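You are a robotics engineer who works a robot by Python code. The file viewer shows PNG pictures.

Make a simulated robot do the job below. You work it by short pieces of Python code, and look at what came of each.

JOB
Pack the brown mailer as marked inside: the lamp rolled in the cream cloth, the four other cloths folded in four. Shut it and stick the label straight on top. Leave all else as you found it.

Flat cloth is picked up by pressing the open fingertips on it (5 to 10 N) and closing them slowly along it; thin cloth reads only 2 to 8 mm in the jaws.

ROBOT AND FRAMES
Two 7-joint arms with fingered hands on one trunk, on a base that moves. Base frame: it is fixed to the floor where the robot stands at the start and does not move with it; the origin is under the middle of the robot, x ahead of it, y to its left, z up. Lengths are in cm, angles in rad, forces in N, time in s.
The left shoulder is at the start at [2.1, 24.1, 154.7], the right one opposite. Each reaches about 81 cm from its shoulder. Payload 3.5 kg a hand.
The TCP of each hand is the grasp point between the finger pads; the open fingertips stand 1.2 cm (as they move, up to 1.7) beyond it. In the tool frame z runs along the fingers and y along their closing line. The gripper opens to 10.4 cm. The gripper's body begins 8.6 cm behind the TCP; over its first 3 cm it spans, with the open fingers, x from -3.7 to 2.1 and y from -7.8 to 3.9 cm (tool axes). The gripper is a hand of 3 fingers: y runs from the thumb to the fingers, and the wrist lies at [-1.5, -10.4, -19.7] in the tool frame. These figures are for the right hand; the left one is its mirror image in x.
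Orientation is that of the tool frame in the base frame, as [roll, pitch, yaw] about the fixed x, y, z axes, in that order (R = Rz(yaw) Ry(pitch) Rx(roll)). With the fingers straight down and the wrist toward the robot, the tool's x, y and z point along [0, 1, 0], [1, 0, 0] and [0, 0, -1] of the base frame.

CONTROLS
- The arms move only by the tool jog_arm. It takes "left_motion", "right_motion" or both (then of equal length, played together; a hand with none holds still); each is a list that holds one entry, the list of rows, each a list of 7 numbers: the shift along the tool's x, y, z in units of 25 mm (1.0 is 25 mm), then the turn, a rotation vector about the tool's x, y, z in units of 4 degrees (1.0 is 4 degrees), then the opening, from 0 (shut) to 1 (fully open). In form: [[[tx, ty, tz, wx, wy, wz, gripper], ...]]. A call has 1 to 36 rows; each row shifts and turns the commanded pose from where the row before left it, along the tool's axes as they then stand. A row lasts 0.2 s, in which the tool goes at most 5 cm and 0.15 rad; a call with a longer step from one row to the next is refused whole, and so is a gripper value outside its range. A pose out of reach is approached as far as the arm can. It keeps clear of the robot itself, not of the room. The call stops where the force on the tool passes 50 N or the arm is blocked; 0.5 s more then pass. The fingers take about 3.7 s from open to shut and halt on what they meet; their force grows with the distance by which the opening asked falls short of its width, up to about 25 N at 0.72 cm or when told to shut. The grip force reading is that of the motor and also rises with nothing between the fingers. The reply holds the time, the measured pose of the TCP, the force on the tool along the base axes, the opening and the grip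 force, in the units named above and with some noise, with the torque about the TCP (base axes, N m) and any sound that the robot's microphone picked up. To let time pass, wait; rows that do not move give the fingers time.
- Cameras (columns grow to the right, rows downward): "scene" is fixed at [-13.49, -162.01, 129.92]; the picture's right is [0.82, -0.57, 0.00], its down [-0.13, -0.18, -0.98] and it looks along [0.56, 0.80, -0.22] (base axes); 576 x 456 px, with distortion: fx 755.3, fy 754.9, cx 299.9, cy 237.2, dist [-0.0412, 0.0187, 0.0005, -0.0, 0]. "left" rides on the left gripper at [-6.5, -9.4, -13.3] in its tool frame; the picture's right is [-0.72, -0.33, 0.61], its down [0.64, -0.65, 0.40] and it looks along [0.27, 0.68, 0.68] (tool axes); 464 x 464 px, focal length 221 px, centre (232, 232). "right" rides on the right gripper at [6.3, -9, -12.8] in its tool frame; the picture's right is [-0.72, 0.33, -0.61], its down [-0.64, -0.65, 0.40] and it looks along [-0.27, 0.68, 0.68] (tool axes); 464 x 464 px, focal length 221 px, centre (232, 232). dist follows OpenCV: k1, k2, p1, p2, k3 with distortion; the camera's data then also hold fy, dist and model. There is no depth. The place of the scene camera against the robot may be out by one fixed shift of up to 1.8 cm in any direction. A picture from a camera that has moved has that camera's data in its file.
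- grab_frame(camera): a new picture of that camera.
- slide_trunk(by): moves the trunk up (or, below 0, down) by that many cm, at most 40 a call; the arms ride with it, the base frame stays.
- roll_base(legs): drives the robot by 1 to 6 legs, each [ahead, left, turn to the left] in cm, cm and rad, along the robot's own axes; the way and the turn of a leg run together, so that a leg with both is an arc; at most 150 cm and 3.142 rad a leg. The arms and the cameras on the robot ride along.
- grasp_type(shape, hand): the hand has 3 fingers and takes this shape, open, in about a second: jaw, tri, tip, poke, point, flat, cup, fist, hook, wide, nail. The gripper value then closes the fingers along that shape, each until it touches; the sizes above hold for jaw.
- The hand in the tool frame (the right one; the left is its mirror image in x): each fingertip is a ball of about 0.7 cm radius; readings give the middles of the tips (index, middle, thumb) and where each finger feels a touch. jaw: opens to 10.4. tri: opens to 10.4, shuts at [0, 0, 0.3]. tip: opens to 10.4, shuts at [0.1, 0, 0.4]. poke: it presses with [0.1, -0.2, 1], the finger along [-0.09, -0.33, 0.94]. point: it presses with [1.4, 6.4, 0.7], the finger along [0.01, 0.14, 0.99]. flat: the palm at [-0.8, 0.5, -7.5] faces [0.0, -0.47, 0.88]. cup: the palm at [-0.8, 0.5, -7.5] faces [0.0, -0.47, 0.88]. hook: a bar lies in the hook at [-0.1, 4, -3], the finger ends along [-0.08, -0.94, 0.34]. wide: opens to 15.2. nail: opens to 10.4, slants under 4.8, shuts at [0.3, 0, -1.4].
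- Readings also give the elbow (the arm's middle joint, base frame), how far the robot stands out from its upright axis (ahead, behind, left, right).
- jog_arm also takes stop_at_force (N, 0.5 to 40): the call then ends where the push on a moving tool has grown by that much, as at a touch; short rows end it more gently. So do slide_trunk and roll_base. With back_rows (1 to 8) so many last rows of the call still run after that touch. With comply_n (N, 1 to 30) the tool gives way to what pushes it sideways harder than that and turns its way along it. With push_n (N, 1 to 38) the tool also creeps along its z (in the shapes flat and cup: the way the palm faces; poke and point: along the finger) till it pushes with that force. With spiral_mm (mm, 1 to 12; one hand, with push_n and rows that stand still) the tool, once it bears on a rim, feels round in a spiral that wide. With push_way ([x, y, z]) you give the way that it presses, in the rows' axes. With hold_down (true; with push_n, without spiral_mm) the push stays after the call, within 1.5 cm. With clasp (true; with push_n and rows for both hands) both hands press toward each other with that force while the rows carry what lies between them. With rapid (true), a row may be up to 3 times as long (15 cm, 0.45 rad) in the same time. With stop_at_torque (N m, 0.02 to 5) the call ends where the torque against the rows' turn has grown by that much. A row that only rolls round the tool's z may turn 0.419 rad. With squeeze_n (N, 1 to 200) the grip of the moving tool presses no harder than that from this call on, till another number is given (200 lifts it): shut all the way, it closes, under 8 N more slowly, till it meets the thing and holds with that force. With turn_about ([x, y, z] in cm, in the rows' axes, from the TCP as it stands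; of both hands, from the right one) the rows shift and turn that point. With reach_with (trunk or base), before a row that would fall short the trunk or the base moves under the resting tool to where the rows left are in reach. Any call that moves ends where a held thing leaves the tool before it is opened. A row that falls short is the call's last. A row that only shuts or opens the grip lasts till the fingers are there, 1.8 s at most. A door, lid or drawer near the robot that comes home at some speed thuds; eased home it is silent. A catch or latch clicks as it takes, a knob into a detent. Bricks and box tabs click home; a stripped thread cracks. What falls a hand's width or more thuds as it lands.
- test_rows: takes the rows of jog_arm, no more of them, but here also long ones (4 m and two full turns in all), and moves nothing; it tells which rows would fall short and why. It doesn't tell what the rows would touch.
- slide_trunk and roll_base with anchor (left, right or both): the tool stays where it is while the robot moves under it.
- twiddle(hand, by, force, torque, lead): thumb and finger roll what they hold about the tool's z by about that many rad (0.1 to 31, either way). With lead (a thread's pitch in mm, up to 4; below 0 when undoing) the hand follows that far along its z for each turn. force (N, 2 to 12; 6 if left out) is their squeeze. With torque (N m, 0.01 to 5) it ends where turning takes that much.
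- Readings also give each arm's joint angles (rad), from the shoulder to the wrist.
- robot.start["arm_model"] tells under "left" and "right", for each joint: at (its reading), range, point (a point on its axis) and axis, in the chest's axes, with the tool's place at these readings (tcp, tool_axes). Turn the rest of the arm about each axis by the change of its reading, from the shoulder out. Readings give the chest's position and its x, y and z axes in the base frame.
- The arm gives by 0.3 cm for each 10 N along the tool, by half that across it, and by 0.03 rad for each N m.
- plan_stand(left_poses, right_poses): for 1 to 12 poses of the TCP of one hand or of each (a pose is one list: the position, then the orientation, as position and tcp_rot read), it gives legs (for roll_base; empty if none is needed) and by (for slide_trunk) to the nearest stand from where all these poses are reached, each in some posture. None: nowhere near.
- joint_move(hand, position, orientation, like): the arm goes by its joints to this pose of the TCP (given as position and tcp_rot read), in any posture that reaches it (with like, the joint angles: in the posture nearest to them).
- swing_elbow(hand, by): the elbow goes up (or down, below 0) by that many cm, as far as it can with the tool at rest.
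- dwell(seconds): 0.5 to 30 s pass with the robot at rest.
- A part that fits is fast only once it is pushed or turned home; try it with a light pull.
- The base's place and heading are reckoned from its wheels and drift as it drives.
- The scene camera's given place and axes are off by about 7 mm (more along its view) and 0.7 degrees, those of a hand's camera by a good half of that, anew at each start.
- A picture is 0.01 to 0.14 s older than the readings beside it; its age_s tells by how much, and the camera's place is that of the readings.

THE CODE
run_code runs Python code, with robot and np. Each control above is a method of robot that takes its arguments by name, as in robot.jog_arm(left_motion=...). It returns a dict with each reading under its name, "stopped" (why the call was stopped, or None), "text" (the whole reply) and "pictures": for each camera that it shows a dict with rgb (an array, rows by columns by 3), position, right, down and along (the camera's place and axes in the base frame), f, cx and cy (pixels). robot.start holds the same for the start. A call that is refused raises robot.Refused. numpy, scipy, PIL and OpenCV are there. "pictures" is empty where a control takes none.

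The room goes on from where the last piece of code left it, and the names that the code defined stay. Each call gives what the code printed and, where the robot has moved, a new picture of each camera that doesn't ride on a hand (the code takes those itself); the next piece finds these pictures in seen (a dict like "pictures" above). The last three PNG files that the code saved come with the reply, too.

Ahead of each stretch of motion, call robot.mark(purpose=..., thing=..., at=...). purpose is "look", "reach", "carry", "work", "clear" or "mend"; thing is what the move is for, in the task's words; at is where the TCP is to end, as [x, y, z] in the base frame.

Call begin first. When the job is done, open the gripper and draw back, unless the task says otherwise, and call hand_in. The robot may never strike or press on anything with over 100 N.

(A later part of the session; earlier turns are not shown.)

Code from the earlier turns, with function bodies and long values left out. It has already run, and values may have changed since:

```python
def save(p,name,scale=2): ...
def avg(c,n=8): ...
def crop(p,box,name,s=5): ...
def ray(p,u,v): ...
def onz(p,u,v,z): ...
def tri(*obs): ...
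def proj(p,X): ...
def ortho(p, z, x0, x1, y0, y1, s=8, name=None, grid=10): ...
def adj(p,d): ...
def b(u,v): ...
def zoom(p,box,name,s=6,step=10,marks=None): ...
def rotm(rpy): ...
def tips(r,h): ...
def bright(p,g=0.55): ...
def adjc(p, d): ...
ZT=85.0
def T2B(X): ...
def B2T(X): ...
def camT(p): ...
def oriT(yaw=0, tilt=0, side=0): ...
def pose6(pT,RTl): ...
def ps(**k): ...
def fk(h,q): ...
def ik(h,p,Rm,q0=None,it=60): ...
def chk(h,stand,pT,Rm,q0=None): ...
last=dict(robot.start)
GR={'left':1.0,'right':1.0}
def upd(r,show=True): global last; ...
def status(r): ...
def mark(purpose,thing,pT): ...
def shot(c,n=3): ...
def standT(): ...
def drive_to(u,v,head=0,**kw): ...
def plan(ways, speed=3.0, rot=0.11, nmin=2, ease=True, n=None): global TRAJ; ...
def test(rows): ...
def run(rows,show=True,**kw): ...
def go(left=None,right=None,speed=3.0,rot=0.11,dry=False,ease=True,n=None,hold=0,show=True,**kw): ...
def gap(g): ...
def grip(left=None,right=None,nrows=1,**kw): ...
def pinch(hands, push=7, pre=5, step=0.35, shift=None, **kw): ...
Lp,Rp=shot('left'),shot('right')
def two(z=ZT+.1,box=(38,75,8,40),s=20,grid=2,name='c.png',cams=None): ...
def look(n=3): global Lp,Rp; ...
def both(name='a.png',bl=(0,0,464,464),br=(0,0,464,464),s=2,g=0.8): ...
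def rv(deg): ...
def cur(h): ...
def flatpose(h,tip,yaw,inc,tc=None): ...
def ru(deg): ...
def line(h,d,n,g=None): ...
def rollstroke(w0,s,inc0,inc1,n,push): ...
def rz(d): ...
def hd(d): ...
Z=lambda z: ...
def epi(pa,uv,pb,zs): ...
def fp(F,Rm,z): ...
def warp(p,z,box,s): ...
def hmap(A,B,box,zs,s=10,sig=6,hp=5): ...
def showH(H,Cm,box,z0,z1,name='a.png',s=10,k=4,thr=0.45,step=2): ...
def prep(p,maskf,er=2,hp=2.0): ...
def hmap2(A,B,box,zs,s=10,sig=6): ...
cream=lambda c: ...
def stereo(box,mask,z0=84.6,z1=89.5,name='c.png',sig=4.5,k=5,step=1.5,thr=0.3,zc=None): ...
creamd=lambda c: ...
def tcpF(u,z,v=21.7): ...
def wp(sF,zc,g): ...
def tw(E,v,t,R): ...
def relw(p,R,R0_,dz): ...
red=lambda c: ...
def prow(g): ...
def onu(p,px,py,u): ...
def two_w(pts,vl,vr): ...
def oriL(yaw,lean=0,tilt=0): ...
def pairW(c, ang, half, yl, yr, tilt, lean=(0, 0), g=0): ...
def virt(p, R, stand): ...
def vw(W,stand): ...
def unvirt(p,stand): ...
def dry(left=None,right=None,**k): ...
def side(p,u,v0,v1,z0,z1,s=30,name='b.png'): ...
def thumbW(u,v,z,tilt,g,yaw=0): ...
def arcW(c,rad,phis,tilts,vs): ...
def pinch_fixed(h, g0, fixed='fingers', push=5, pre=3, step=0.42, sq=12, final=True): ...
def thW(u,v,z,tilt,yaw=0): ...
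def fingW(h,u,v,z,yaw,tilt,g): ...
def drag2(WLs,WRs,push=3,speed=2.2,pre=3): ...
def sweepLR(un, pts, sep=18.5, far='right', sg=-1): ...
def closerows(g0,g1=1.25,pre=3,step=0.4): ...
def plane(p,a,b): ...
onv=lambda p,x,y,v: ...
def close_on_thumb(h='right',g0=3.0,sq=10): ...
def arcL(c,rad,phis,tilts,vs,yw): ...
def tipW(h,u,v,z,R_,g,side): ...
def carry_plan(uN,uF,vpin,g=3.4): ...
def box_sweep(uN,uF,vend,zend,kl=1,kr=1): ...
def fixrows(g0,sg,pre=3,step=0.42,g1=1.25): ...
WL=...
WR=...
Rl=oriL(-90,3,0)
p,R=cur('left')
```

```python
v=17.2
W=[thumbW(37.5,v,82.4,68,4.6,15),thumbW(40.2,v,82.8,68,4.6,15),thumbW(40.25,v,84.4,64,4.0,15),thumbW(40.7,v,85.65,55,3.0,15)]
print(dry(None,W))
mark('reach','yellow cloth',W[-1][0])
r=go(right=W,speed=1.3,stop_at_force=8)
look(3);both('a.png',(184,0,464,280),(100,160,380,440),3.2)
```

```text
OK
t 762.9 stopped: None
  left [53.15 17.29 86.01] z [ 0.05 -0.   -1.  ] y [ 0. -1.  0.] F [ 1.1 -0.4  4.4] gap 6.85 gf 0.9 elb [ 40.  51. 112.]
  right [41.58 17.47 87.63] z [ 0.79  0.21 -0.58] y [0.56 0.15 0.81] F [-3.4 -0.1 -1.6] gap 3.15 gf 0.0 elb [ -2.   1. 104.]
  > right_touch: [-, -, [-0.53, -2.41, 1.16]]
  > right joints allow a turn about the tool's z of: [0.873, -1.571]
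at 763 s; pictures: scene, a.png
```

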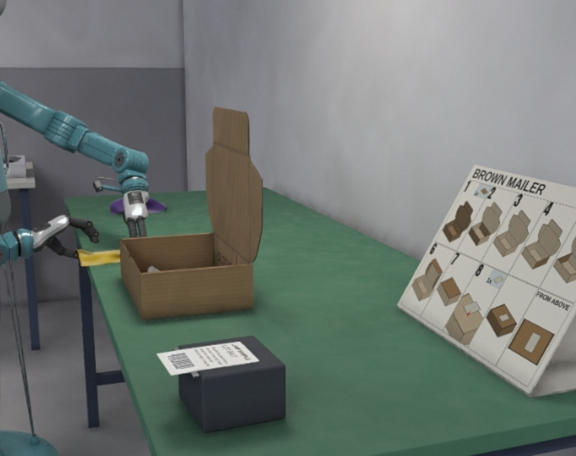

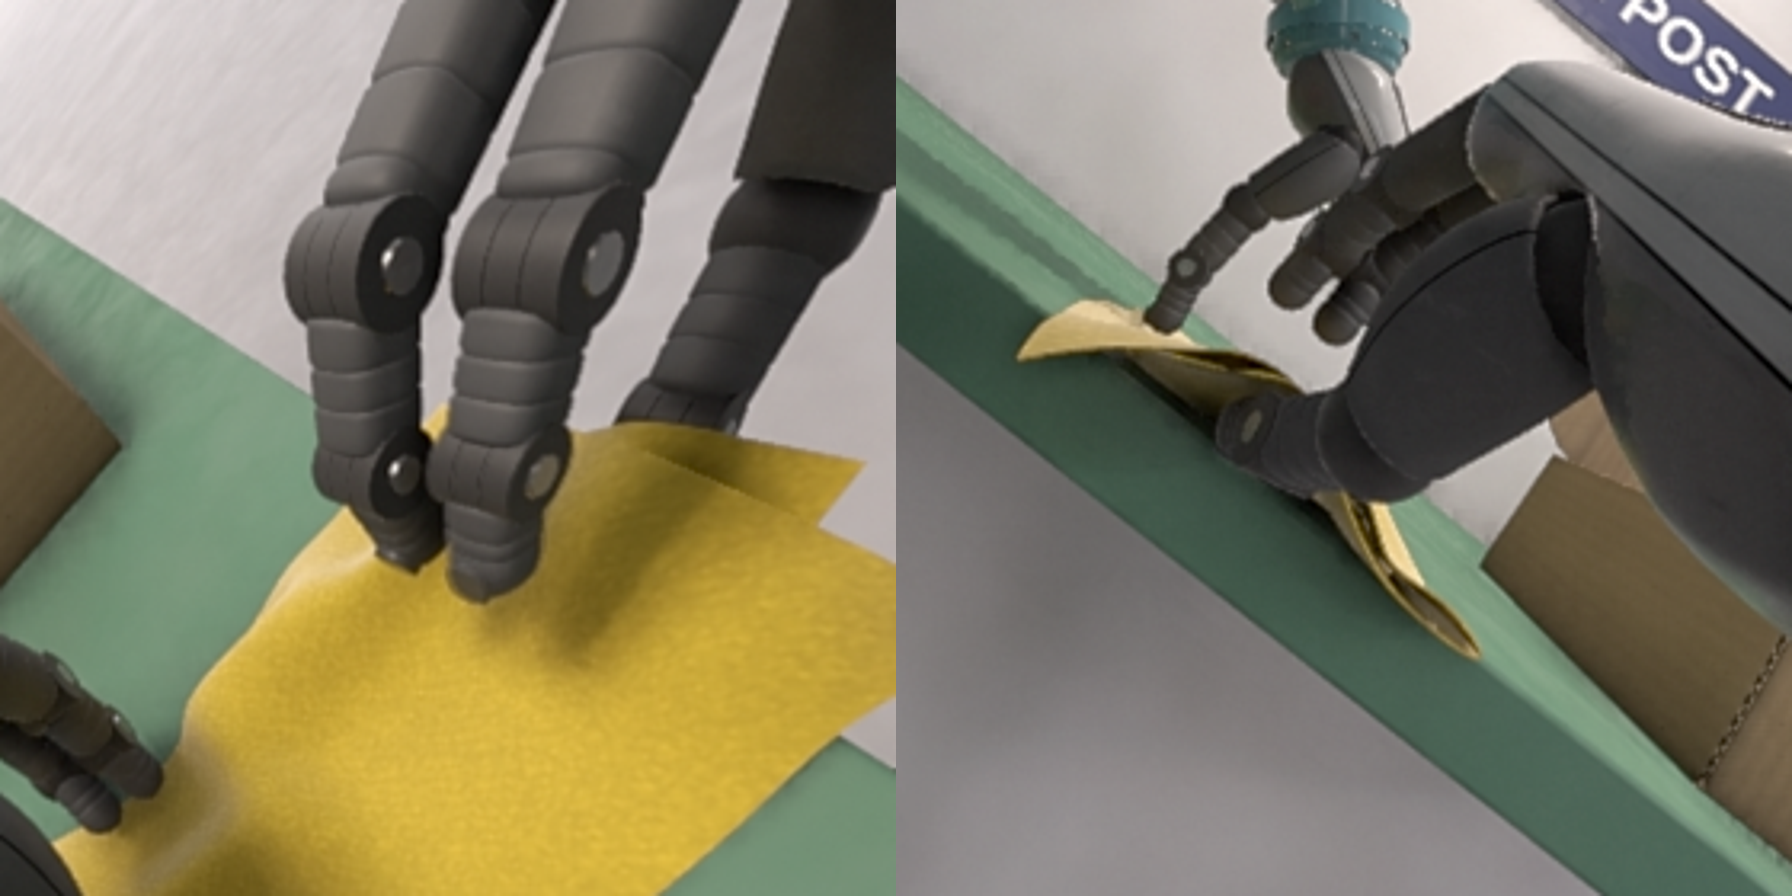

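```python
print([B2T(x).round(2) for x in tips(last,'right')])
mark('work','yellow cloth',[40.8,17.3,86.3])
r=go(right=[thumbW(40.85,v,86.0,55,3.0,15)],n=2,show=False)
r=close_on_thumb()
print([B2T(x).round(2) for x in tips(last,'right')])
look(3);both('a.png',(184,0,464,280),(100,160,380,440),3.2);two(ZT+.3,(34,70,4,34),20,2,'c.png',cams=(Lp,))
```

```text
[array([42.84, 18.48, 88.98]), array([43.31, 16.75, 89.32]), array([40.64, 17.17, 85.53])]
t 766.8 stopped: None
  left [53.15 17.3  86.01] z [ 0.05 -0.   -1.  ] y [ 0. -1.  0.] F [ 0.9 -0.8  4.3] gap 6.85 gf 0.2 elb [ 40.  51. 112.]
  right [41.25 17.24 86.95] z [ 0.79  0.21 -0.57] y [0.55 0.15 0.82] F [0.5 0.2 0.1] gap 0.18 gf 9.9 elb [ -2.   0. 104.]
  > left_mean force: [0.24, -0.88, 4.36]
  > right_mean force: [0.77, 0.27, 0.31]
  > right joints allow a turn about the tool's z of: [0.873, -4.363]
[array([41.7 , 17.89, 87.32]), array([42.02, 16.3 , 87.01]), array([40.94, 17.15, 86.21])]
at 767 s; pictures: scene, a.png, c.png
```

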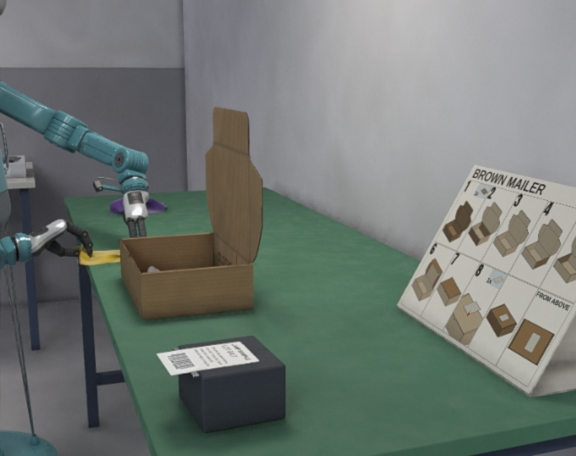

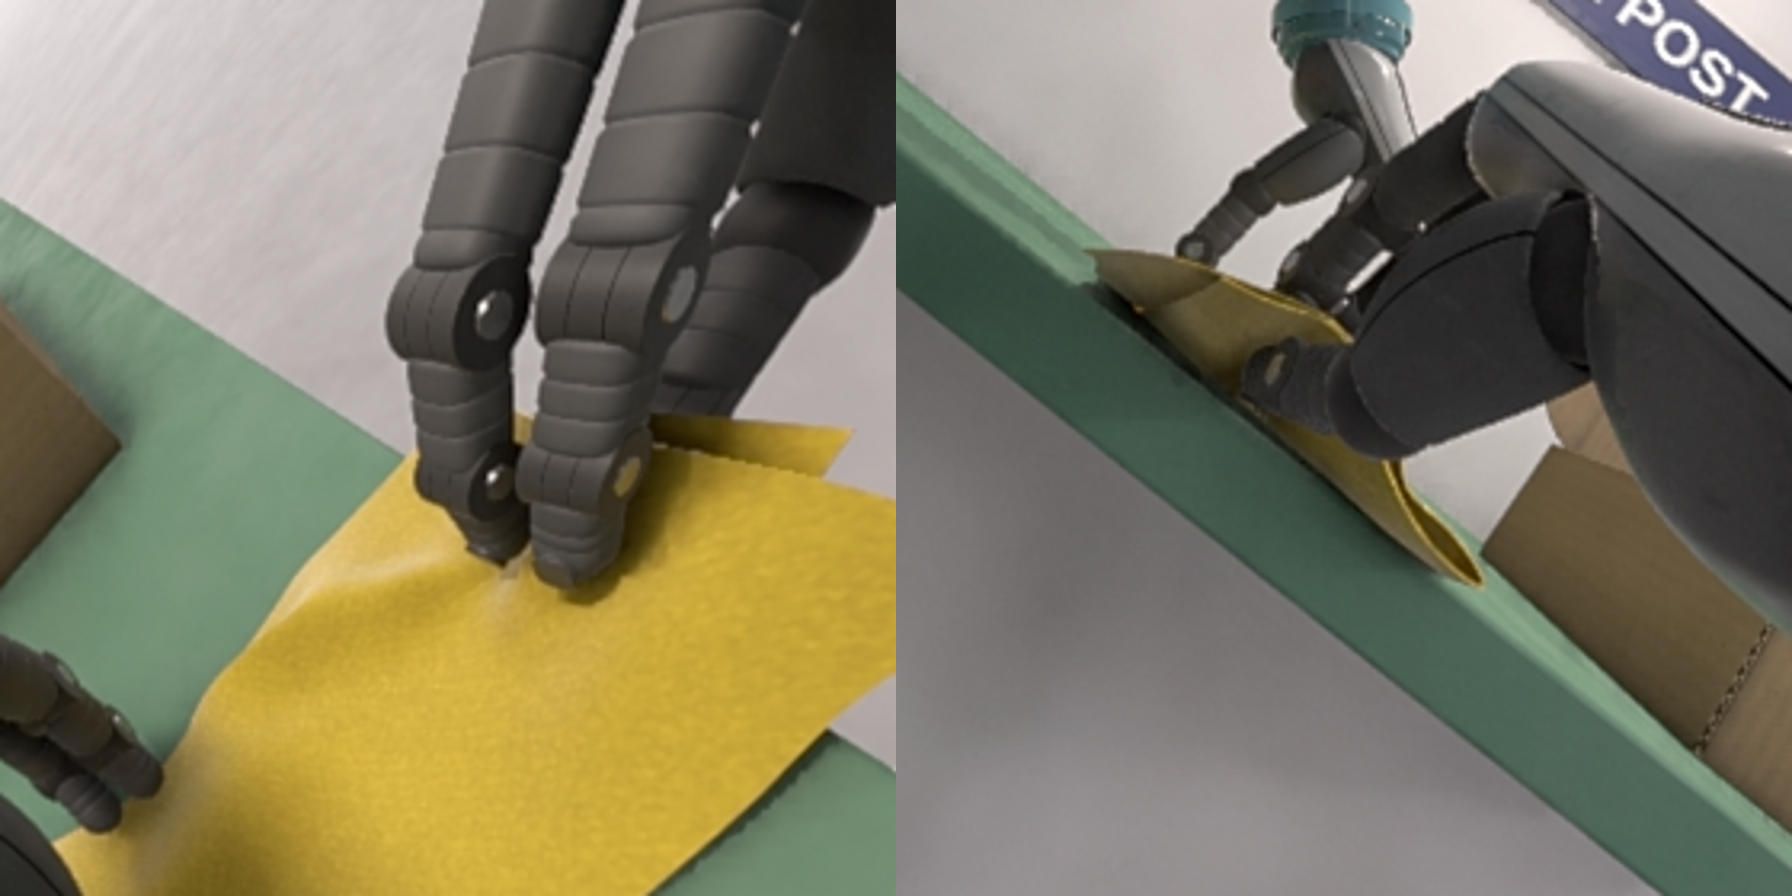

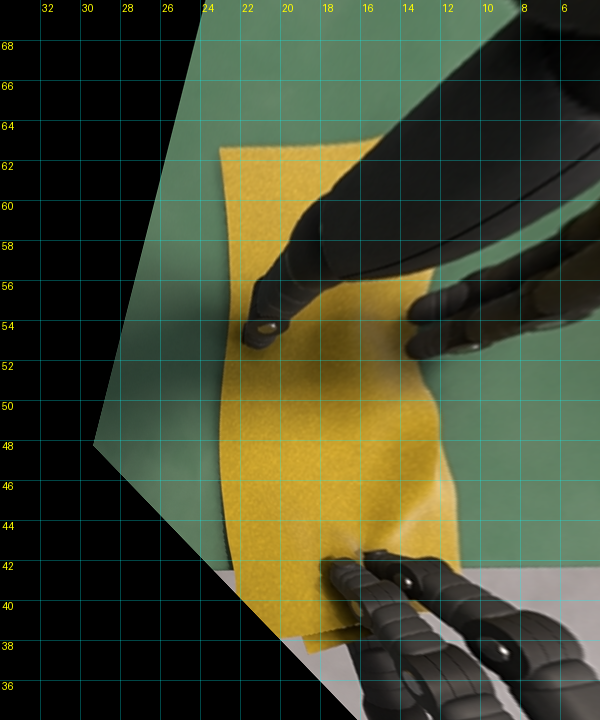

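```python
c=(50.6,85.6)
F1=arcL(c,9.7,(25,46),(50,42),(17.3,17.4),15)
F2=arcL(c,9.9,(49,54,72,92),(41,38,25,8),(17.4,17.4,17.5,17.5),15)
F3=arcL(c,10.0,(115,135,152),(-5,-14,-20),(17.6,17.6,17.7),15)
gl=GR['left'];Rl=oriL(-90,3,0)
LW=[([53.9,17.4,88.3],Rl,gap(7.6)),([57,22.5,91],Rl,gap(7.6)),([58,32,92],Rl,gap(6)),([57,37,92],Rl,gap(4.5))]
print(dry(None,F1))
mark('work','yellow cloth',[60.5,17.7,87.5])
r=go(right=F1,speed=2.0)
look(2);both('a.png');print(dry(LW,F2))
```

```text
OK
t 768.8 stopped: None
  left [53.16 17.34 85.99] z [ 0.05 -0.   -1.  ] y [ 0. -1.  0.] F [ 0.5 -0.6  4.6] gap 6.86 gf 0.7 elb [ 40.  51. 112.]
  right [43.87 17.46 92.66] z [ 0.64  0.21 -0.74] y [0.73 0.15 0.67] F [ 0.3 -0.  -1. ] gap 0.05 gf 9.6 elb [ -3.   6. 103.]
  > right joints allow a turn about the tool's z of: [0.175, -1.222]
OK
at 769 s; pictures: scene, a.png
```

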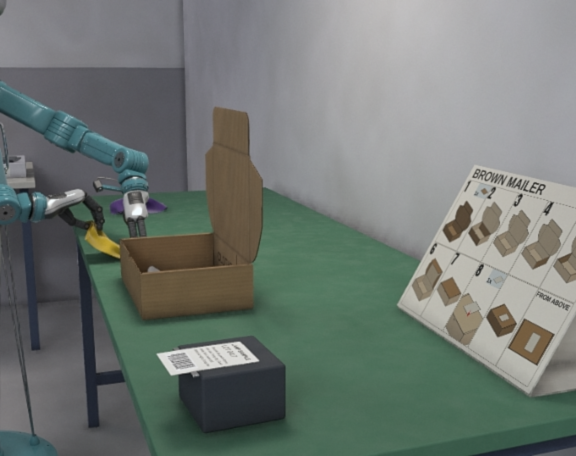

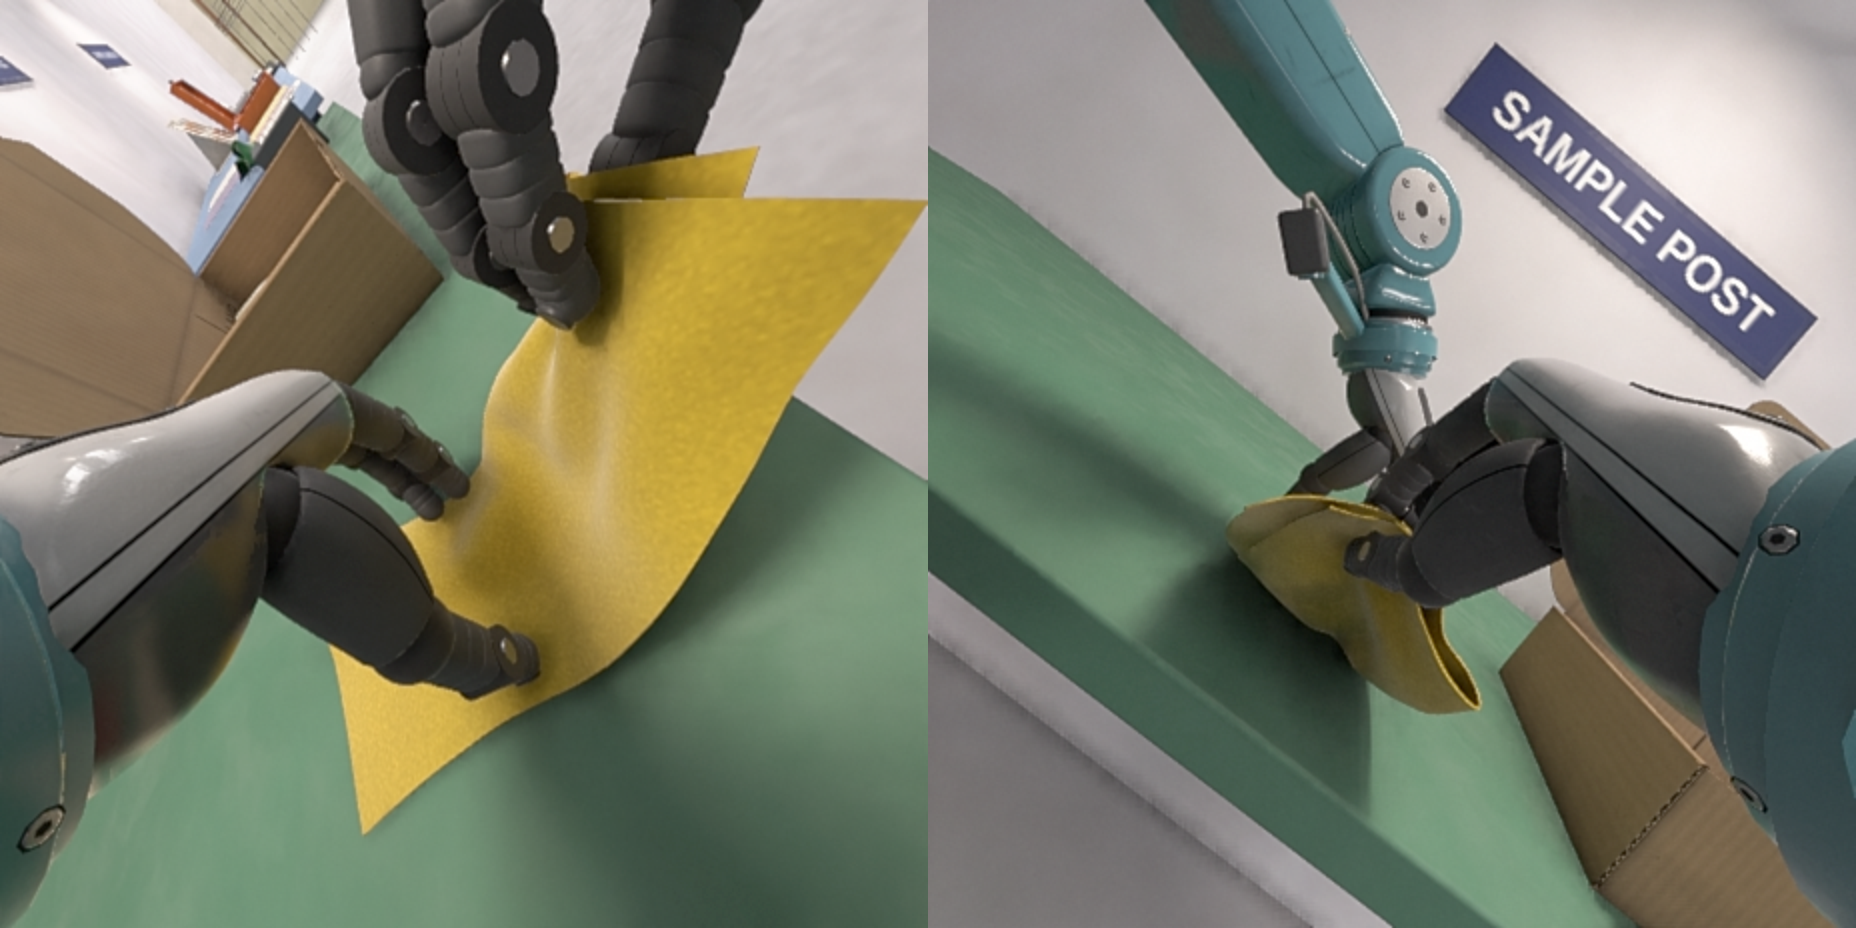

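```python
r=go(left=LW,right=F2,speed=2.6)
look(2);both('a.png')
```

```text
t 771.8 stopped: None
  left [57.1  37.06 92.02] z [ 0.05  0.   -1.  ] y [-0.01 -1.   -0.  ] F [ 0.2 -0.5 -0.2] gap 4.5 gf 0.0 elb [ 41.  70. 115.]
  right [51.05 17.49 95.46] z [ 0.12  0.21 -0.97] y [0.98 0.15 0.15] F [ 0.4 -0.5 -0.6] gap 0.05 gf 10.8 elb [16.  5. 97.]
  > left joints allow a turn about the tool's z of: [1.222, -3.665]
  > right joints allow a turn about the tool's z of: [0.698, -4.014]
at 772 s; pictures: scene, a.png
```

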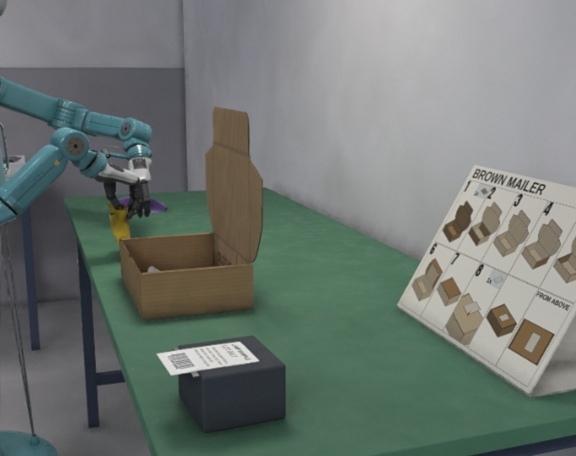

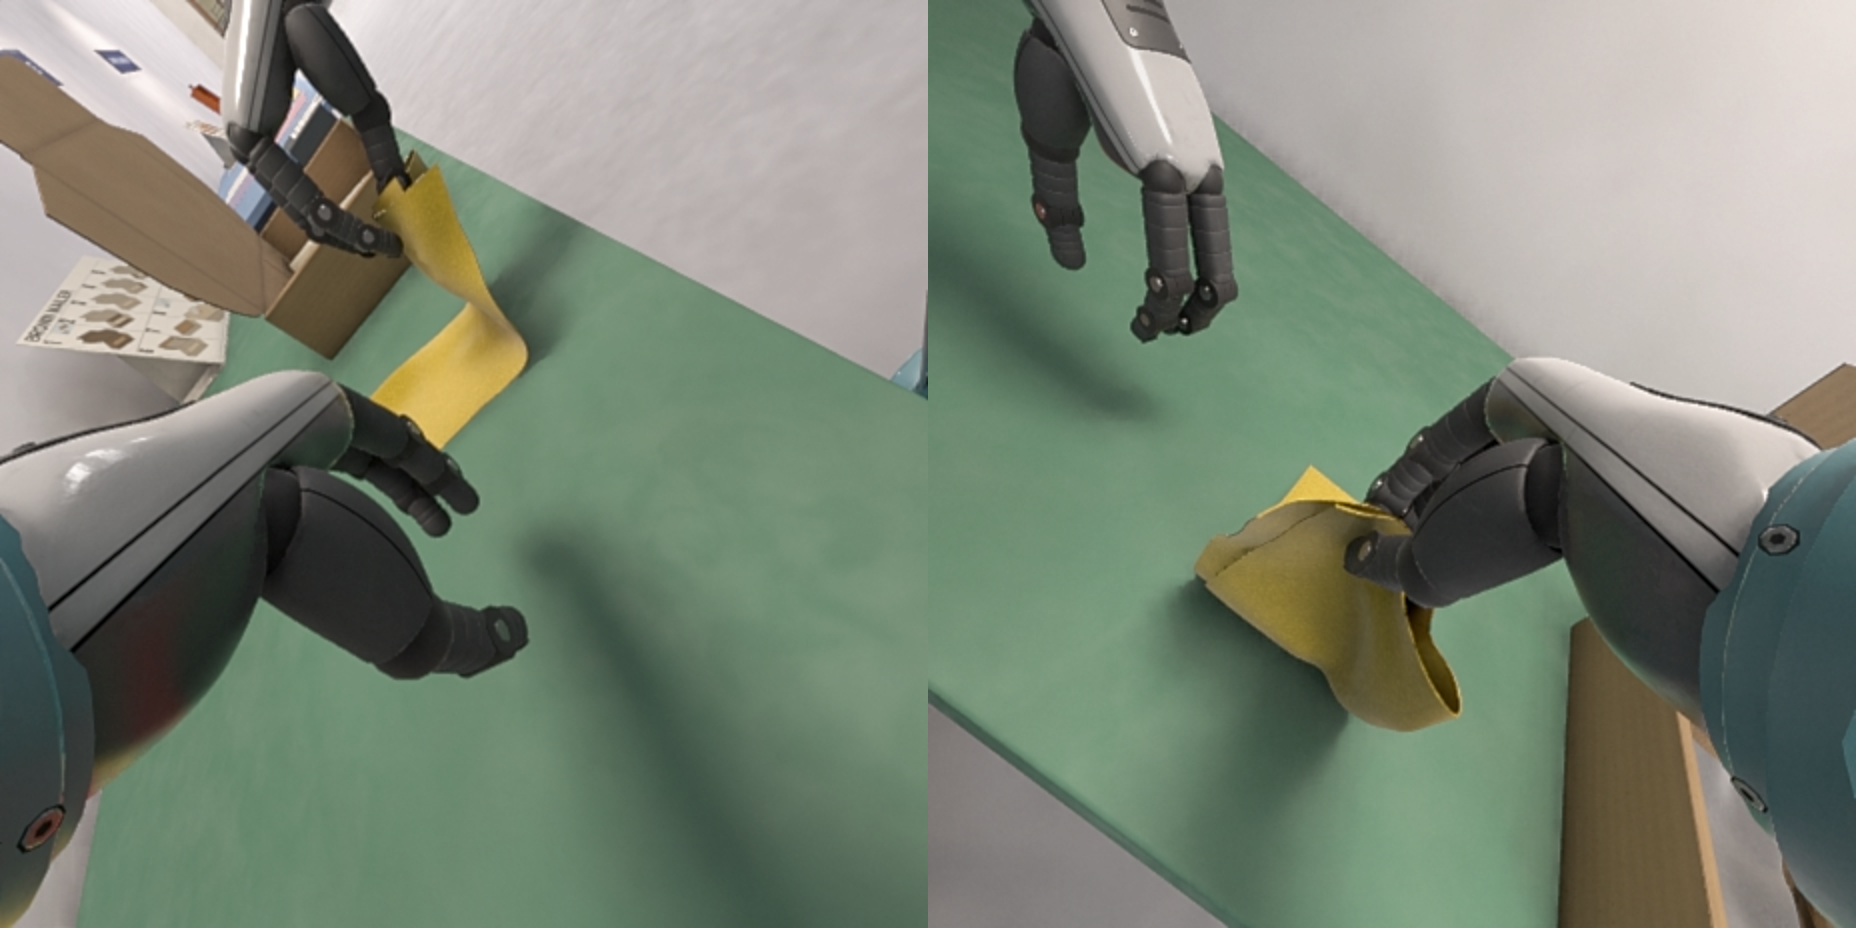

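```python
Wl=F3+[([60.2,17.7,87.9],oriL(15,-24-55,55),0)]
print(dry(None,Wl))
r=go(right=Wl,speed=2.0)
look(3);both('a.png');two(ZT+.3,(44,70,4,30),24,2,'c.png')
```

```text
OK
t 774.2 stopped: None
  left [57.06 37.02 92.03] z [ 0.05  0.   -1.  ] y [-0.01 -1.   -0.  ] F [ 0.5  0.1 -0.2] gap 4.55 gf 0.1 elb [ 41.  70. 115.]
  right [60.16 17.72 87.84] z [-0.41  0.21 -0.89] y [ 0.91  0.15 -0.39] F [ 1.1 -0.5  0.7] gap 0.04 gf 9.5 elb [ 32.   5. 103.]
  > right joints allow a turn about the tool's z of: [1.745, -1.222]
at 774 s; pictures: scene, a.png, c.png
```

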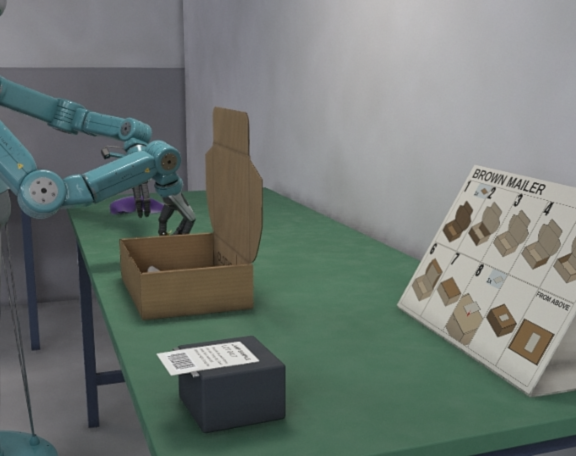

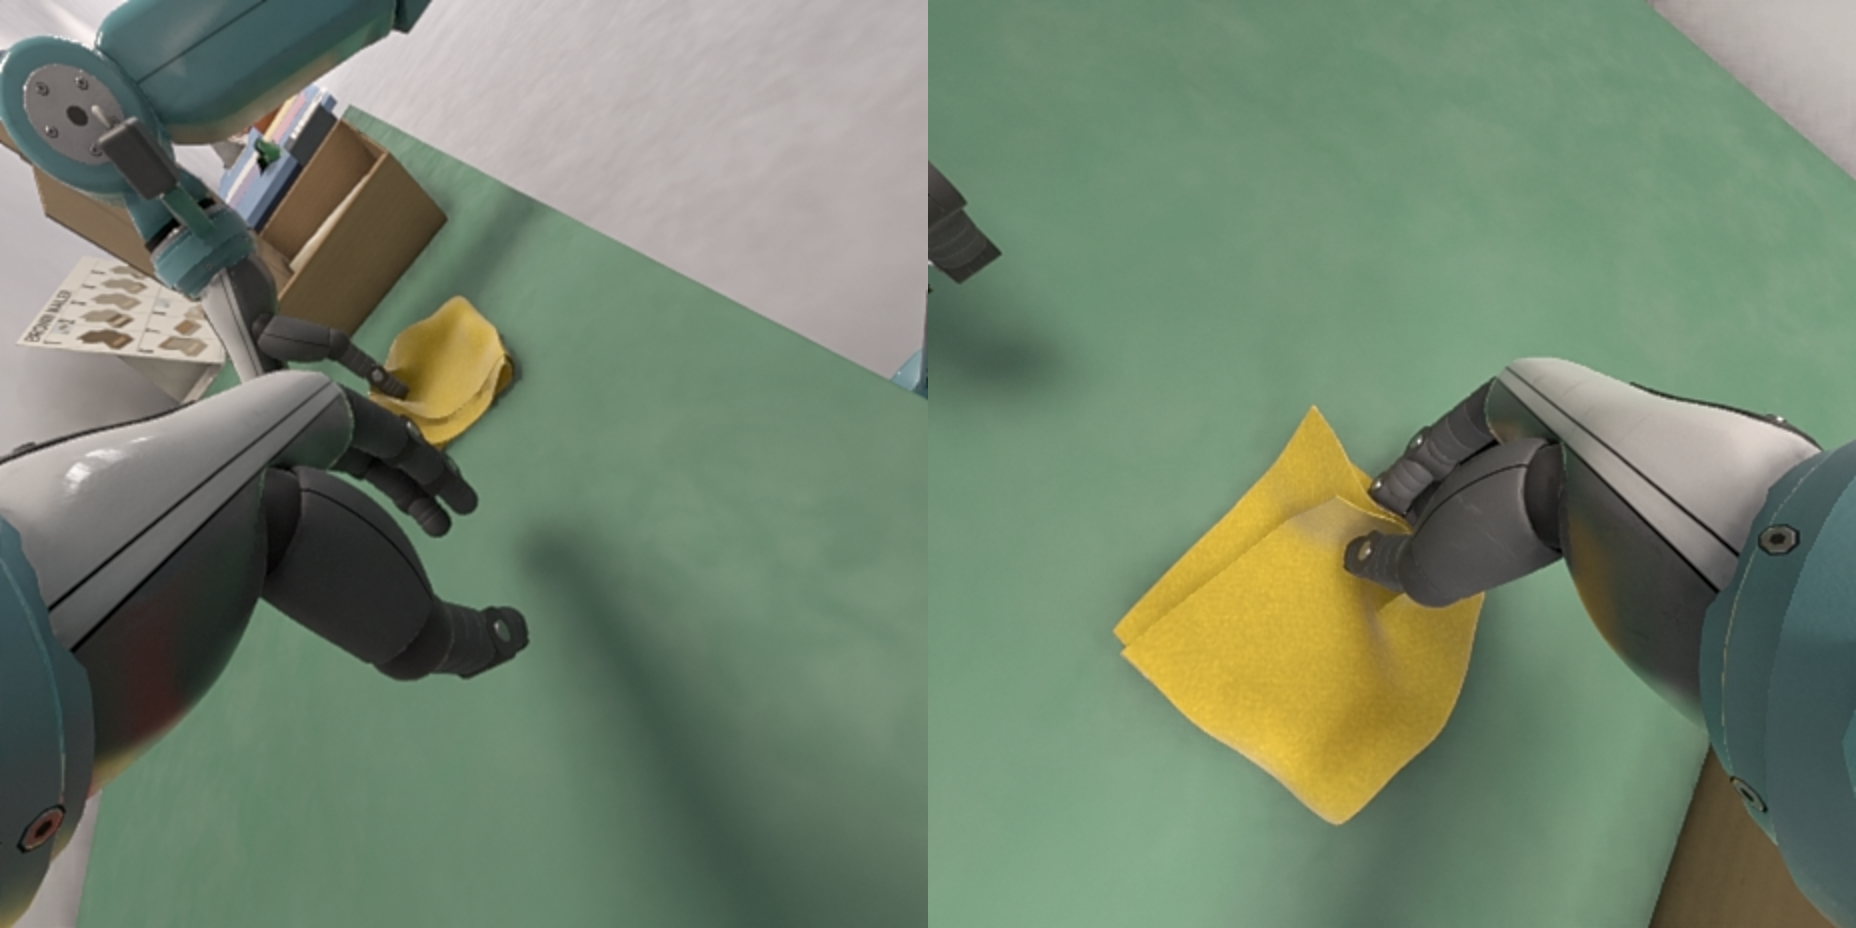

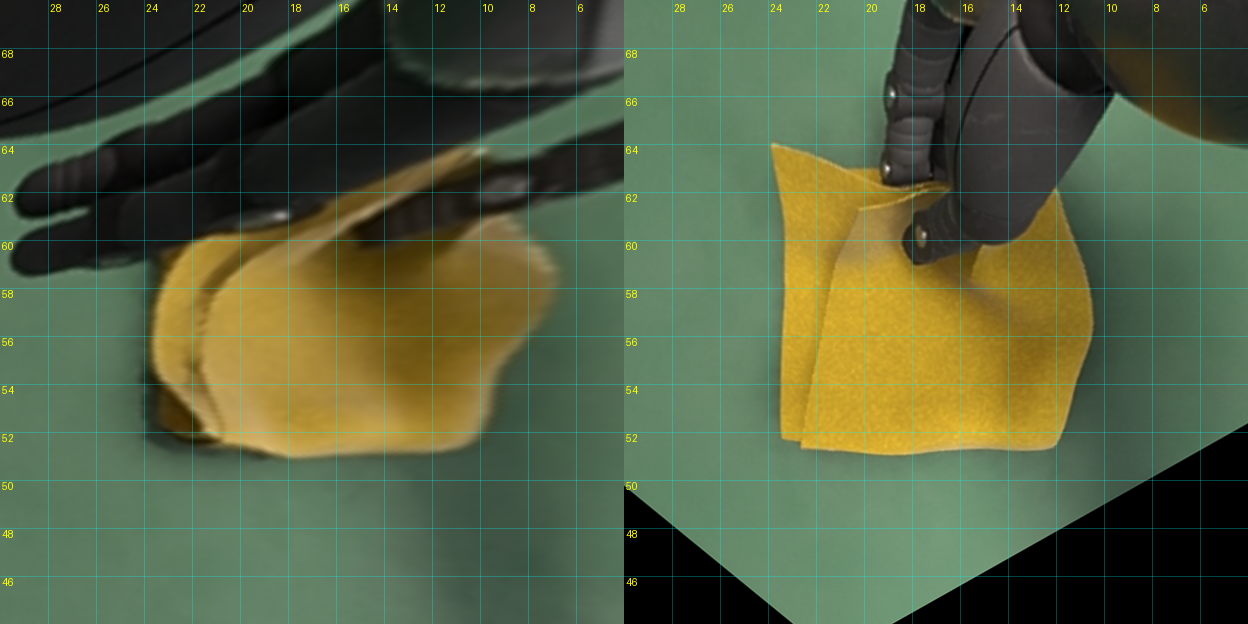

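```python
Rr=oriL(15,-26-55,55)
r=go(right=[([60.4,17.7,87.5],Rr,0)],n=2,show=False)
mark('clear','yellow cloth',[62,17,92.5])
r=go(right=[([61.2,17.8,87.7],Rr,gap(2.6)),([62.3,17.8,89.5],Rr,gap(2.8)),([62.5,16.5,93],oriL(25,-15-55,55),gap(3.4))],speed=1.5)
look(3);both('a.png');two(ZT+.5,(44,70,4,30),24,2,'c.png')
```

```text
t 778.0 stopped: None
  left [57.07 37.03 92.02] z [ 0.05  0.   -1.  ] y [-0.01 -1.   -0.  ] F [ 0.3 -0.6  0.1] gap 4.55 gf 0.1 elb [ 41.  70. 115.]
  right [62.53 16.42 93.  ] z [-0.28  0.34 -0.9 ] y [ 0.95  0.24 -0.21] F [ 1.3 -1.  -0.2] gap 3.45 gf 0.0 elb [ 32.   4. 103.]
  > right joints allow a turn about the tool's z of: [1.222, -1.222]
at 778 s; pictures: scene, a.png, c.png
```

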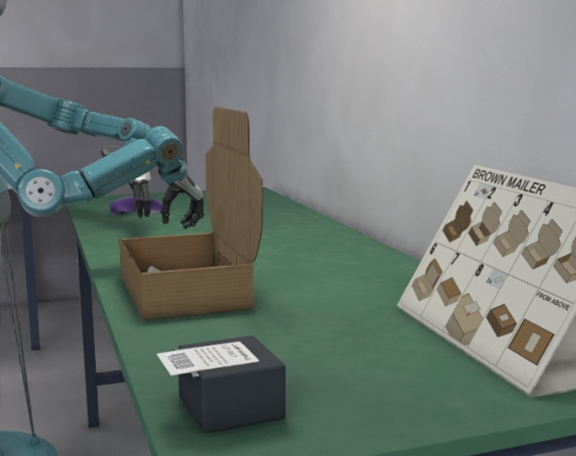

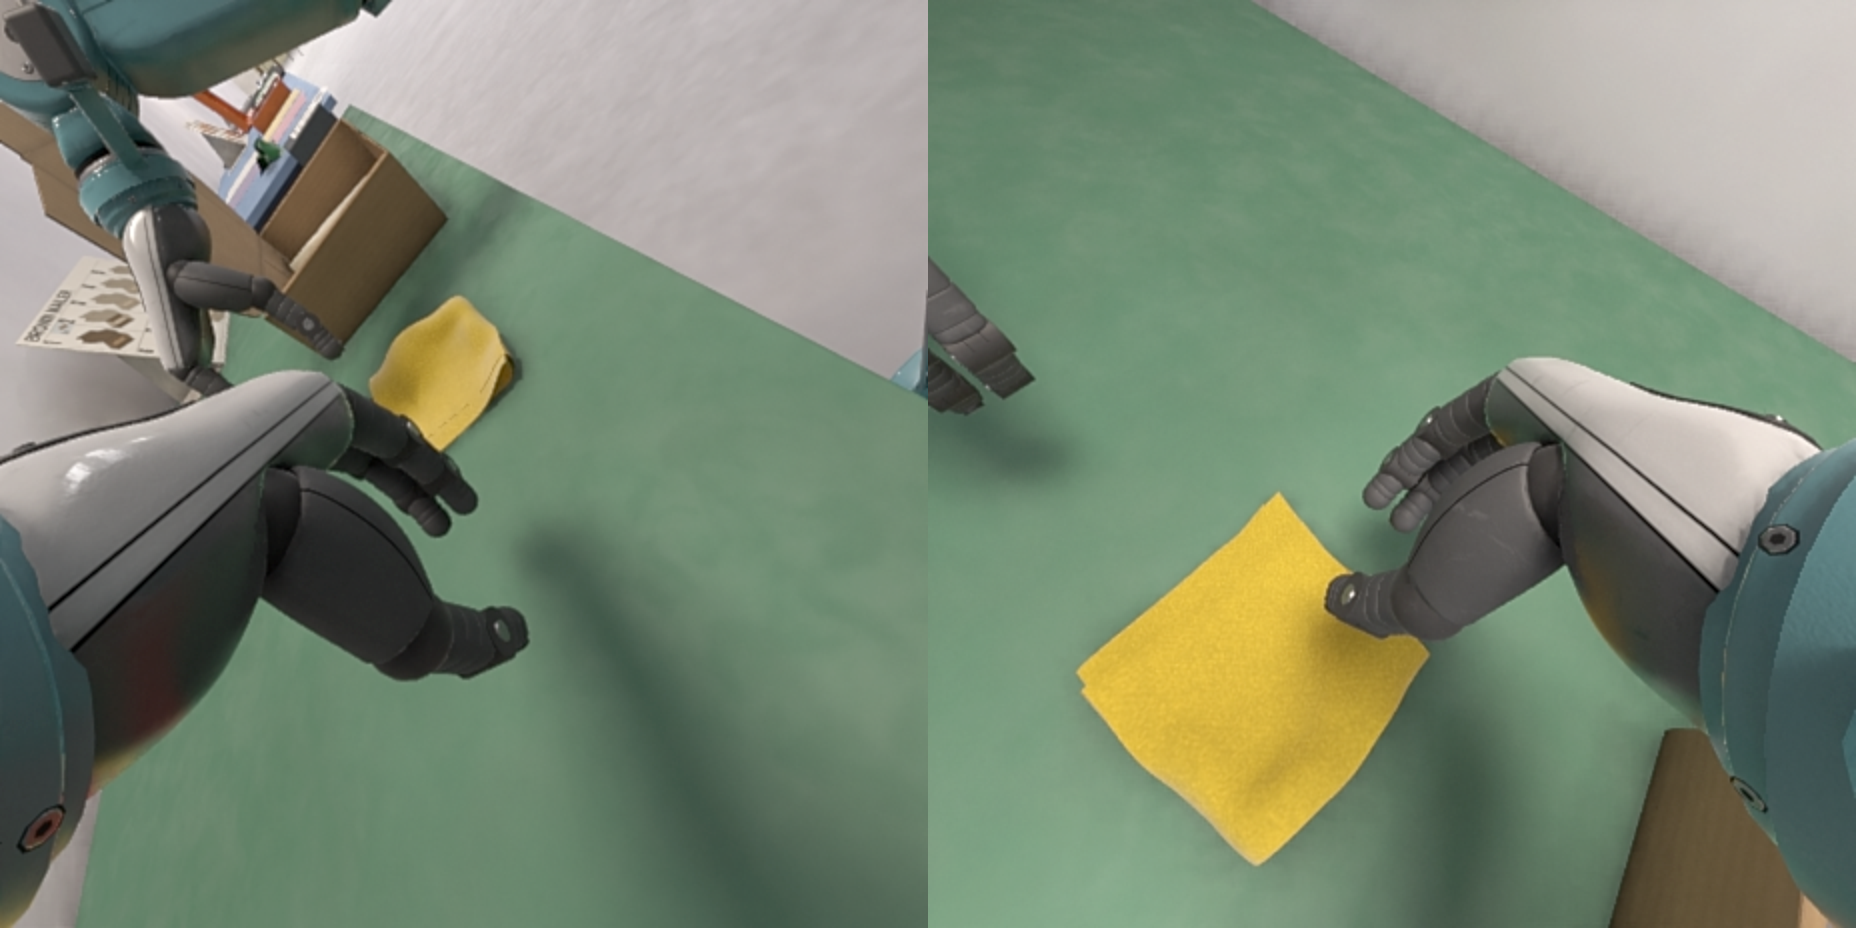

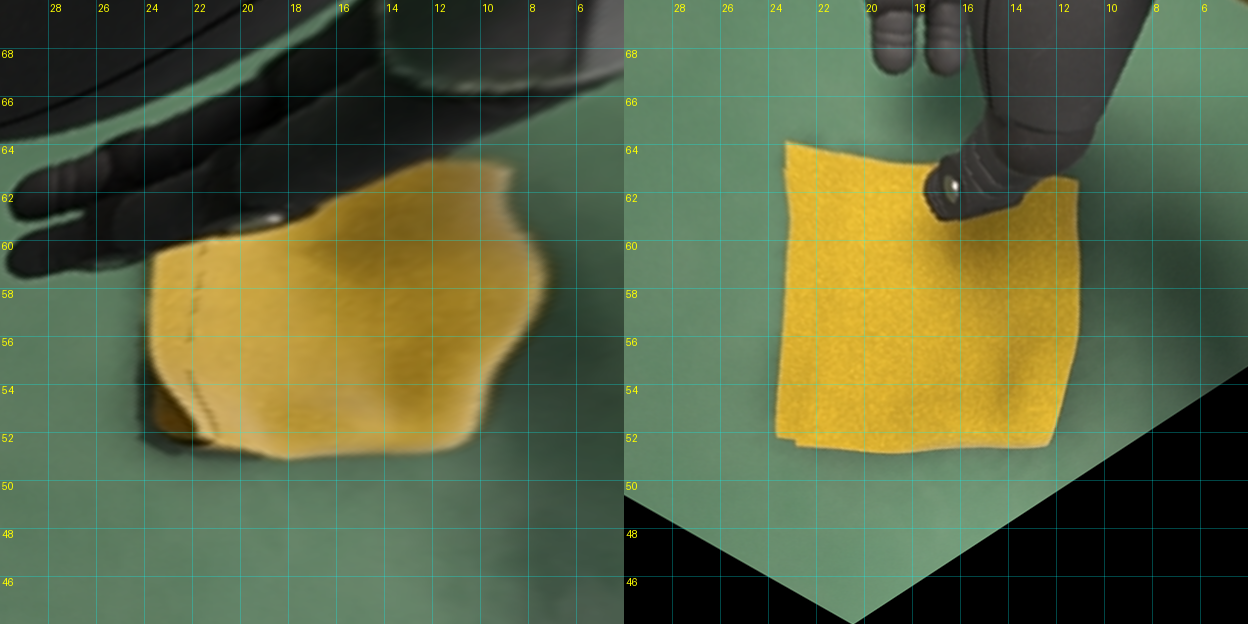

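```python
mark('reach','yellow cloth',[60.6,12.5,87])
r=drive_to(13,9,0,anchor='both')
aL,aR=carry_plan(53.7,60.6,14.7)
print(aL[0],aR[0])
up=lambda a,dz,dv=0,du=0:([a[0][0]+du,a[0][1]+dv,a[0][2]+dz],a[1],a[2])
WL=[([55,27,92],oriL(-90,8,-3),gap(3.6)),up(aL,4.3,3),up(aL,2.6)]
WR=[([63,14,93],oriL(60,5,0),gap(3.4)),up(aR,4.6,0,0.6),up(aR,2.6)]
print(dry(WL,WR))
```

```text
t 784.2 stopped: None
  left [56.84 37.15 92.02] z [ 0.05  0.   -1.  ] y [-0. -1. -0.] F [ 0.5 -0.1 -0.3] gap 4.55 gf 0.0 elb [ 32.  58. 118.]
  right [62.4 16.6 93. ] z [-0.28  0.35 -0.89] y [ 0.95  0.25 -0.21] F [ 1.  -1.4 -0.4] gap 3.45 gf 0.0 elb [ 36.  -8. 103.]
stand (array([12.973,  8.601]), np.float64(0.004564238155118416)) [17.63, 4.19, 126.59]
[np.float64(53.69850308705965), np.float64(12.18547257649705), np.float64(86.75704242169044)] [np.float64(60.58321234598915), np.float64(12.258704320656294), np.float64(86.8367244699773)]
OK
at 784 s; pictures: scene
```

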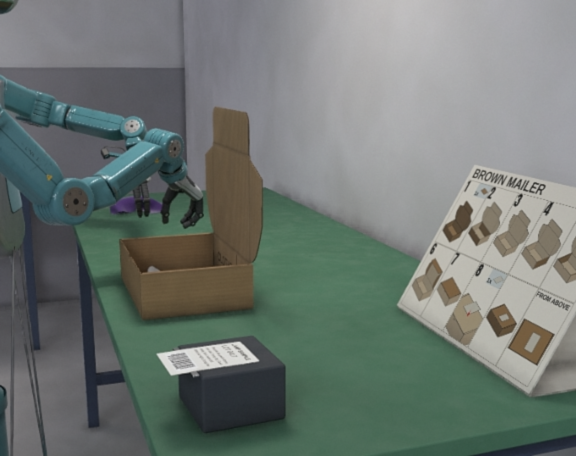

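```python
r=go(left=WL,right=WR,speed=2.6)
look(3);both('a.png');two(ZT+.5,(44,70,4,30),24,2,'c.png')
```

```text
t 788.2 stopped: None
  left [53.7  12.19 89.37] z [ 0.2   0.1  -0.97] y [ 0.02 -1.   -0.1 ] F [ 1.2  0.6 -0.2] gap 3.35 gf 0.0 elb [ 41.  47. 112.]
  right [60.58 12.22 89.49] z [ 0.12  0.08 -0.99] y [-0.01  1.    0.08] F [ 0.9  0.  -0.6] gap 3.45 gf 0.1 elb [ 40. -20. 106.]
  > left joints allow a turn about the tool's z of: [1.396, -2.269]
  > right joints allow a turn about the tool's z of: [1.571, -1.222]
at 788 s; pictures: scene, a.png, c.png
```

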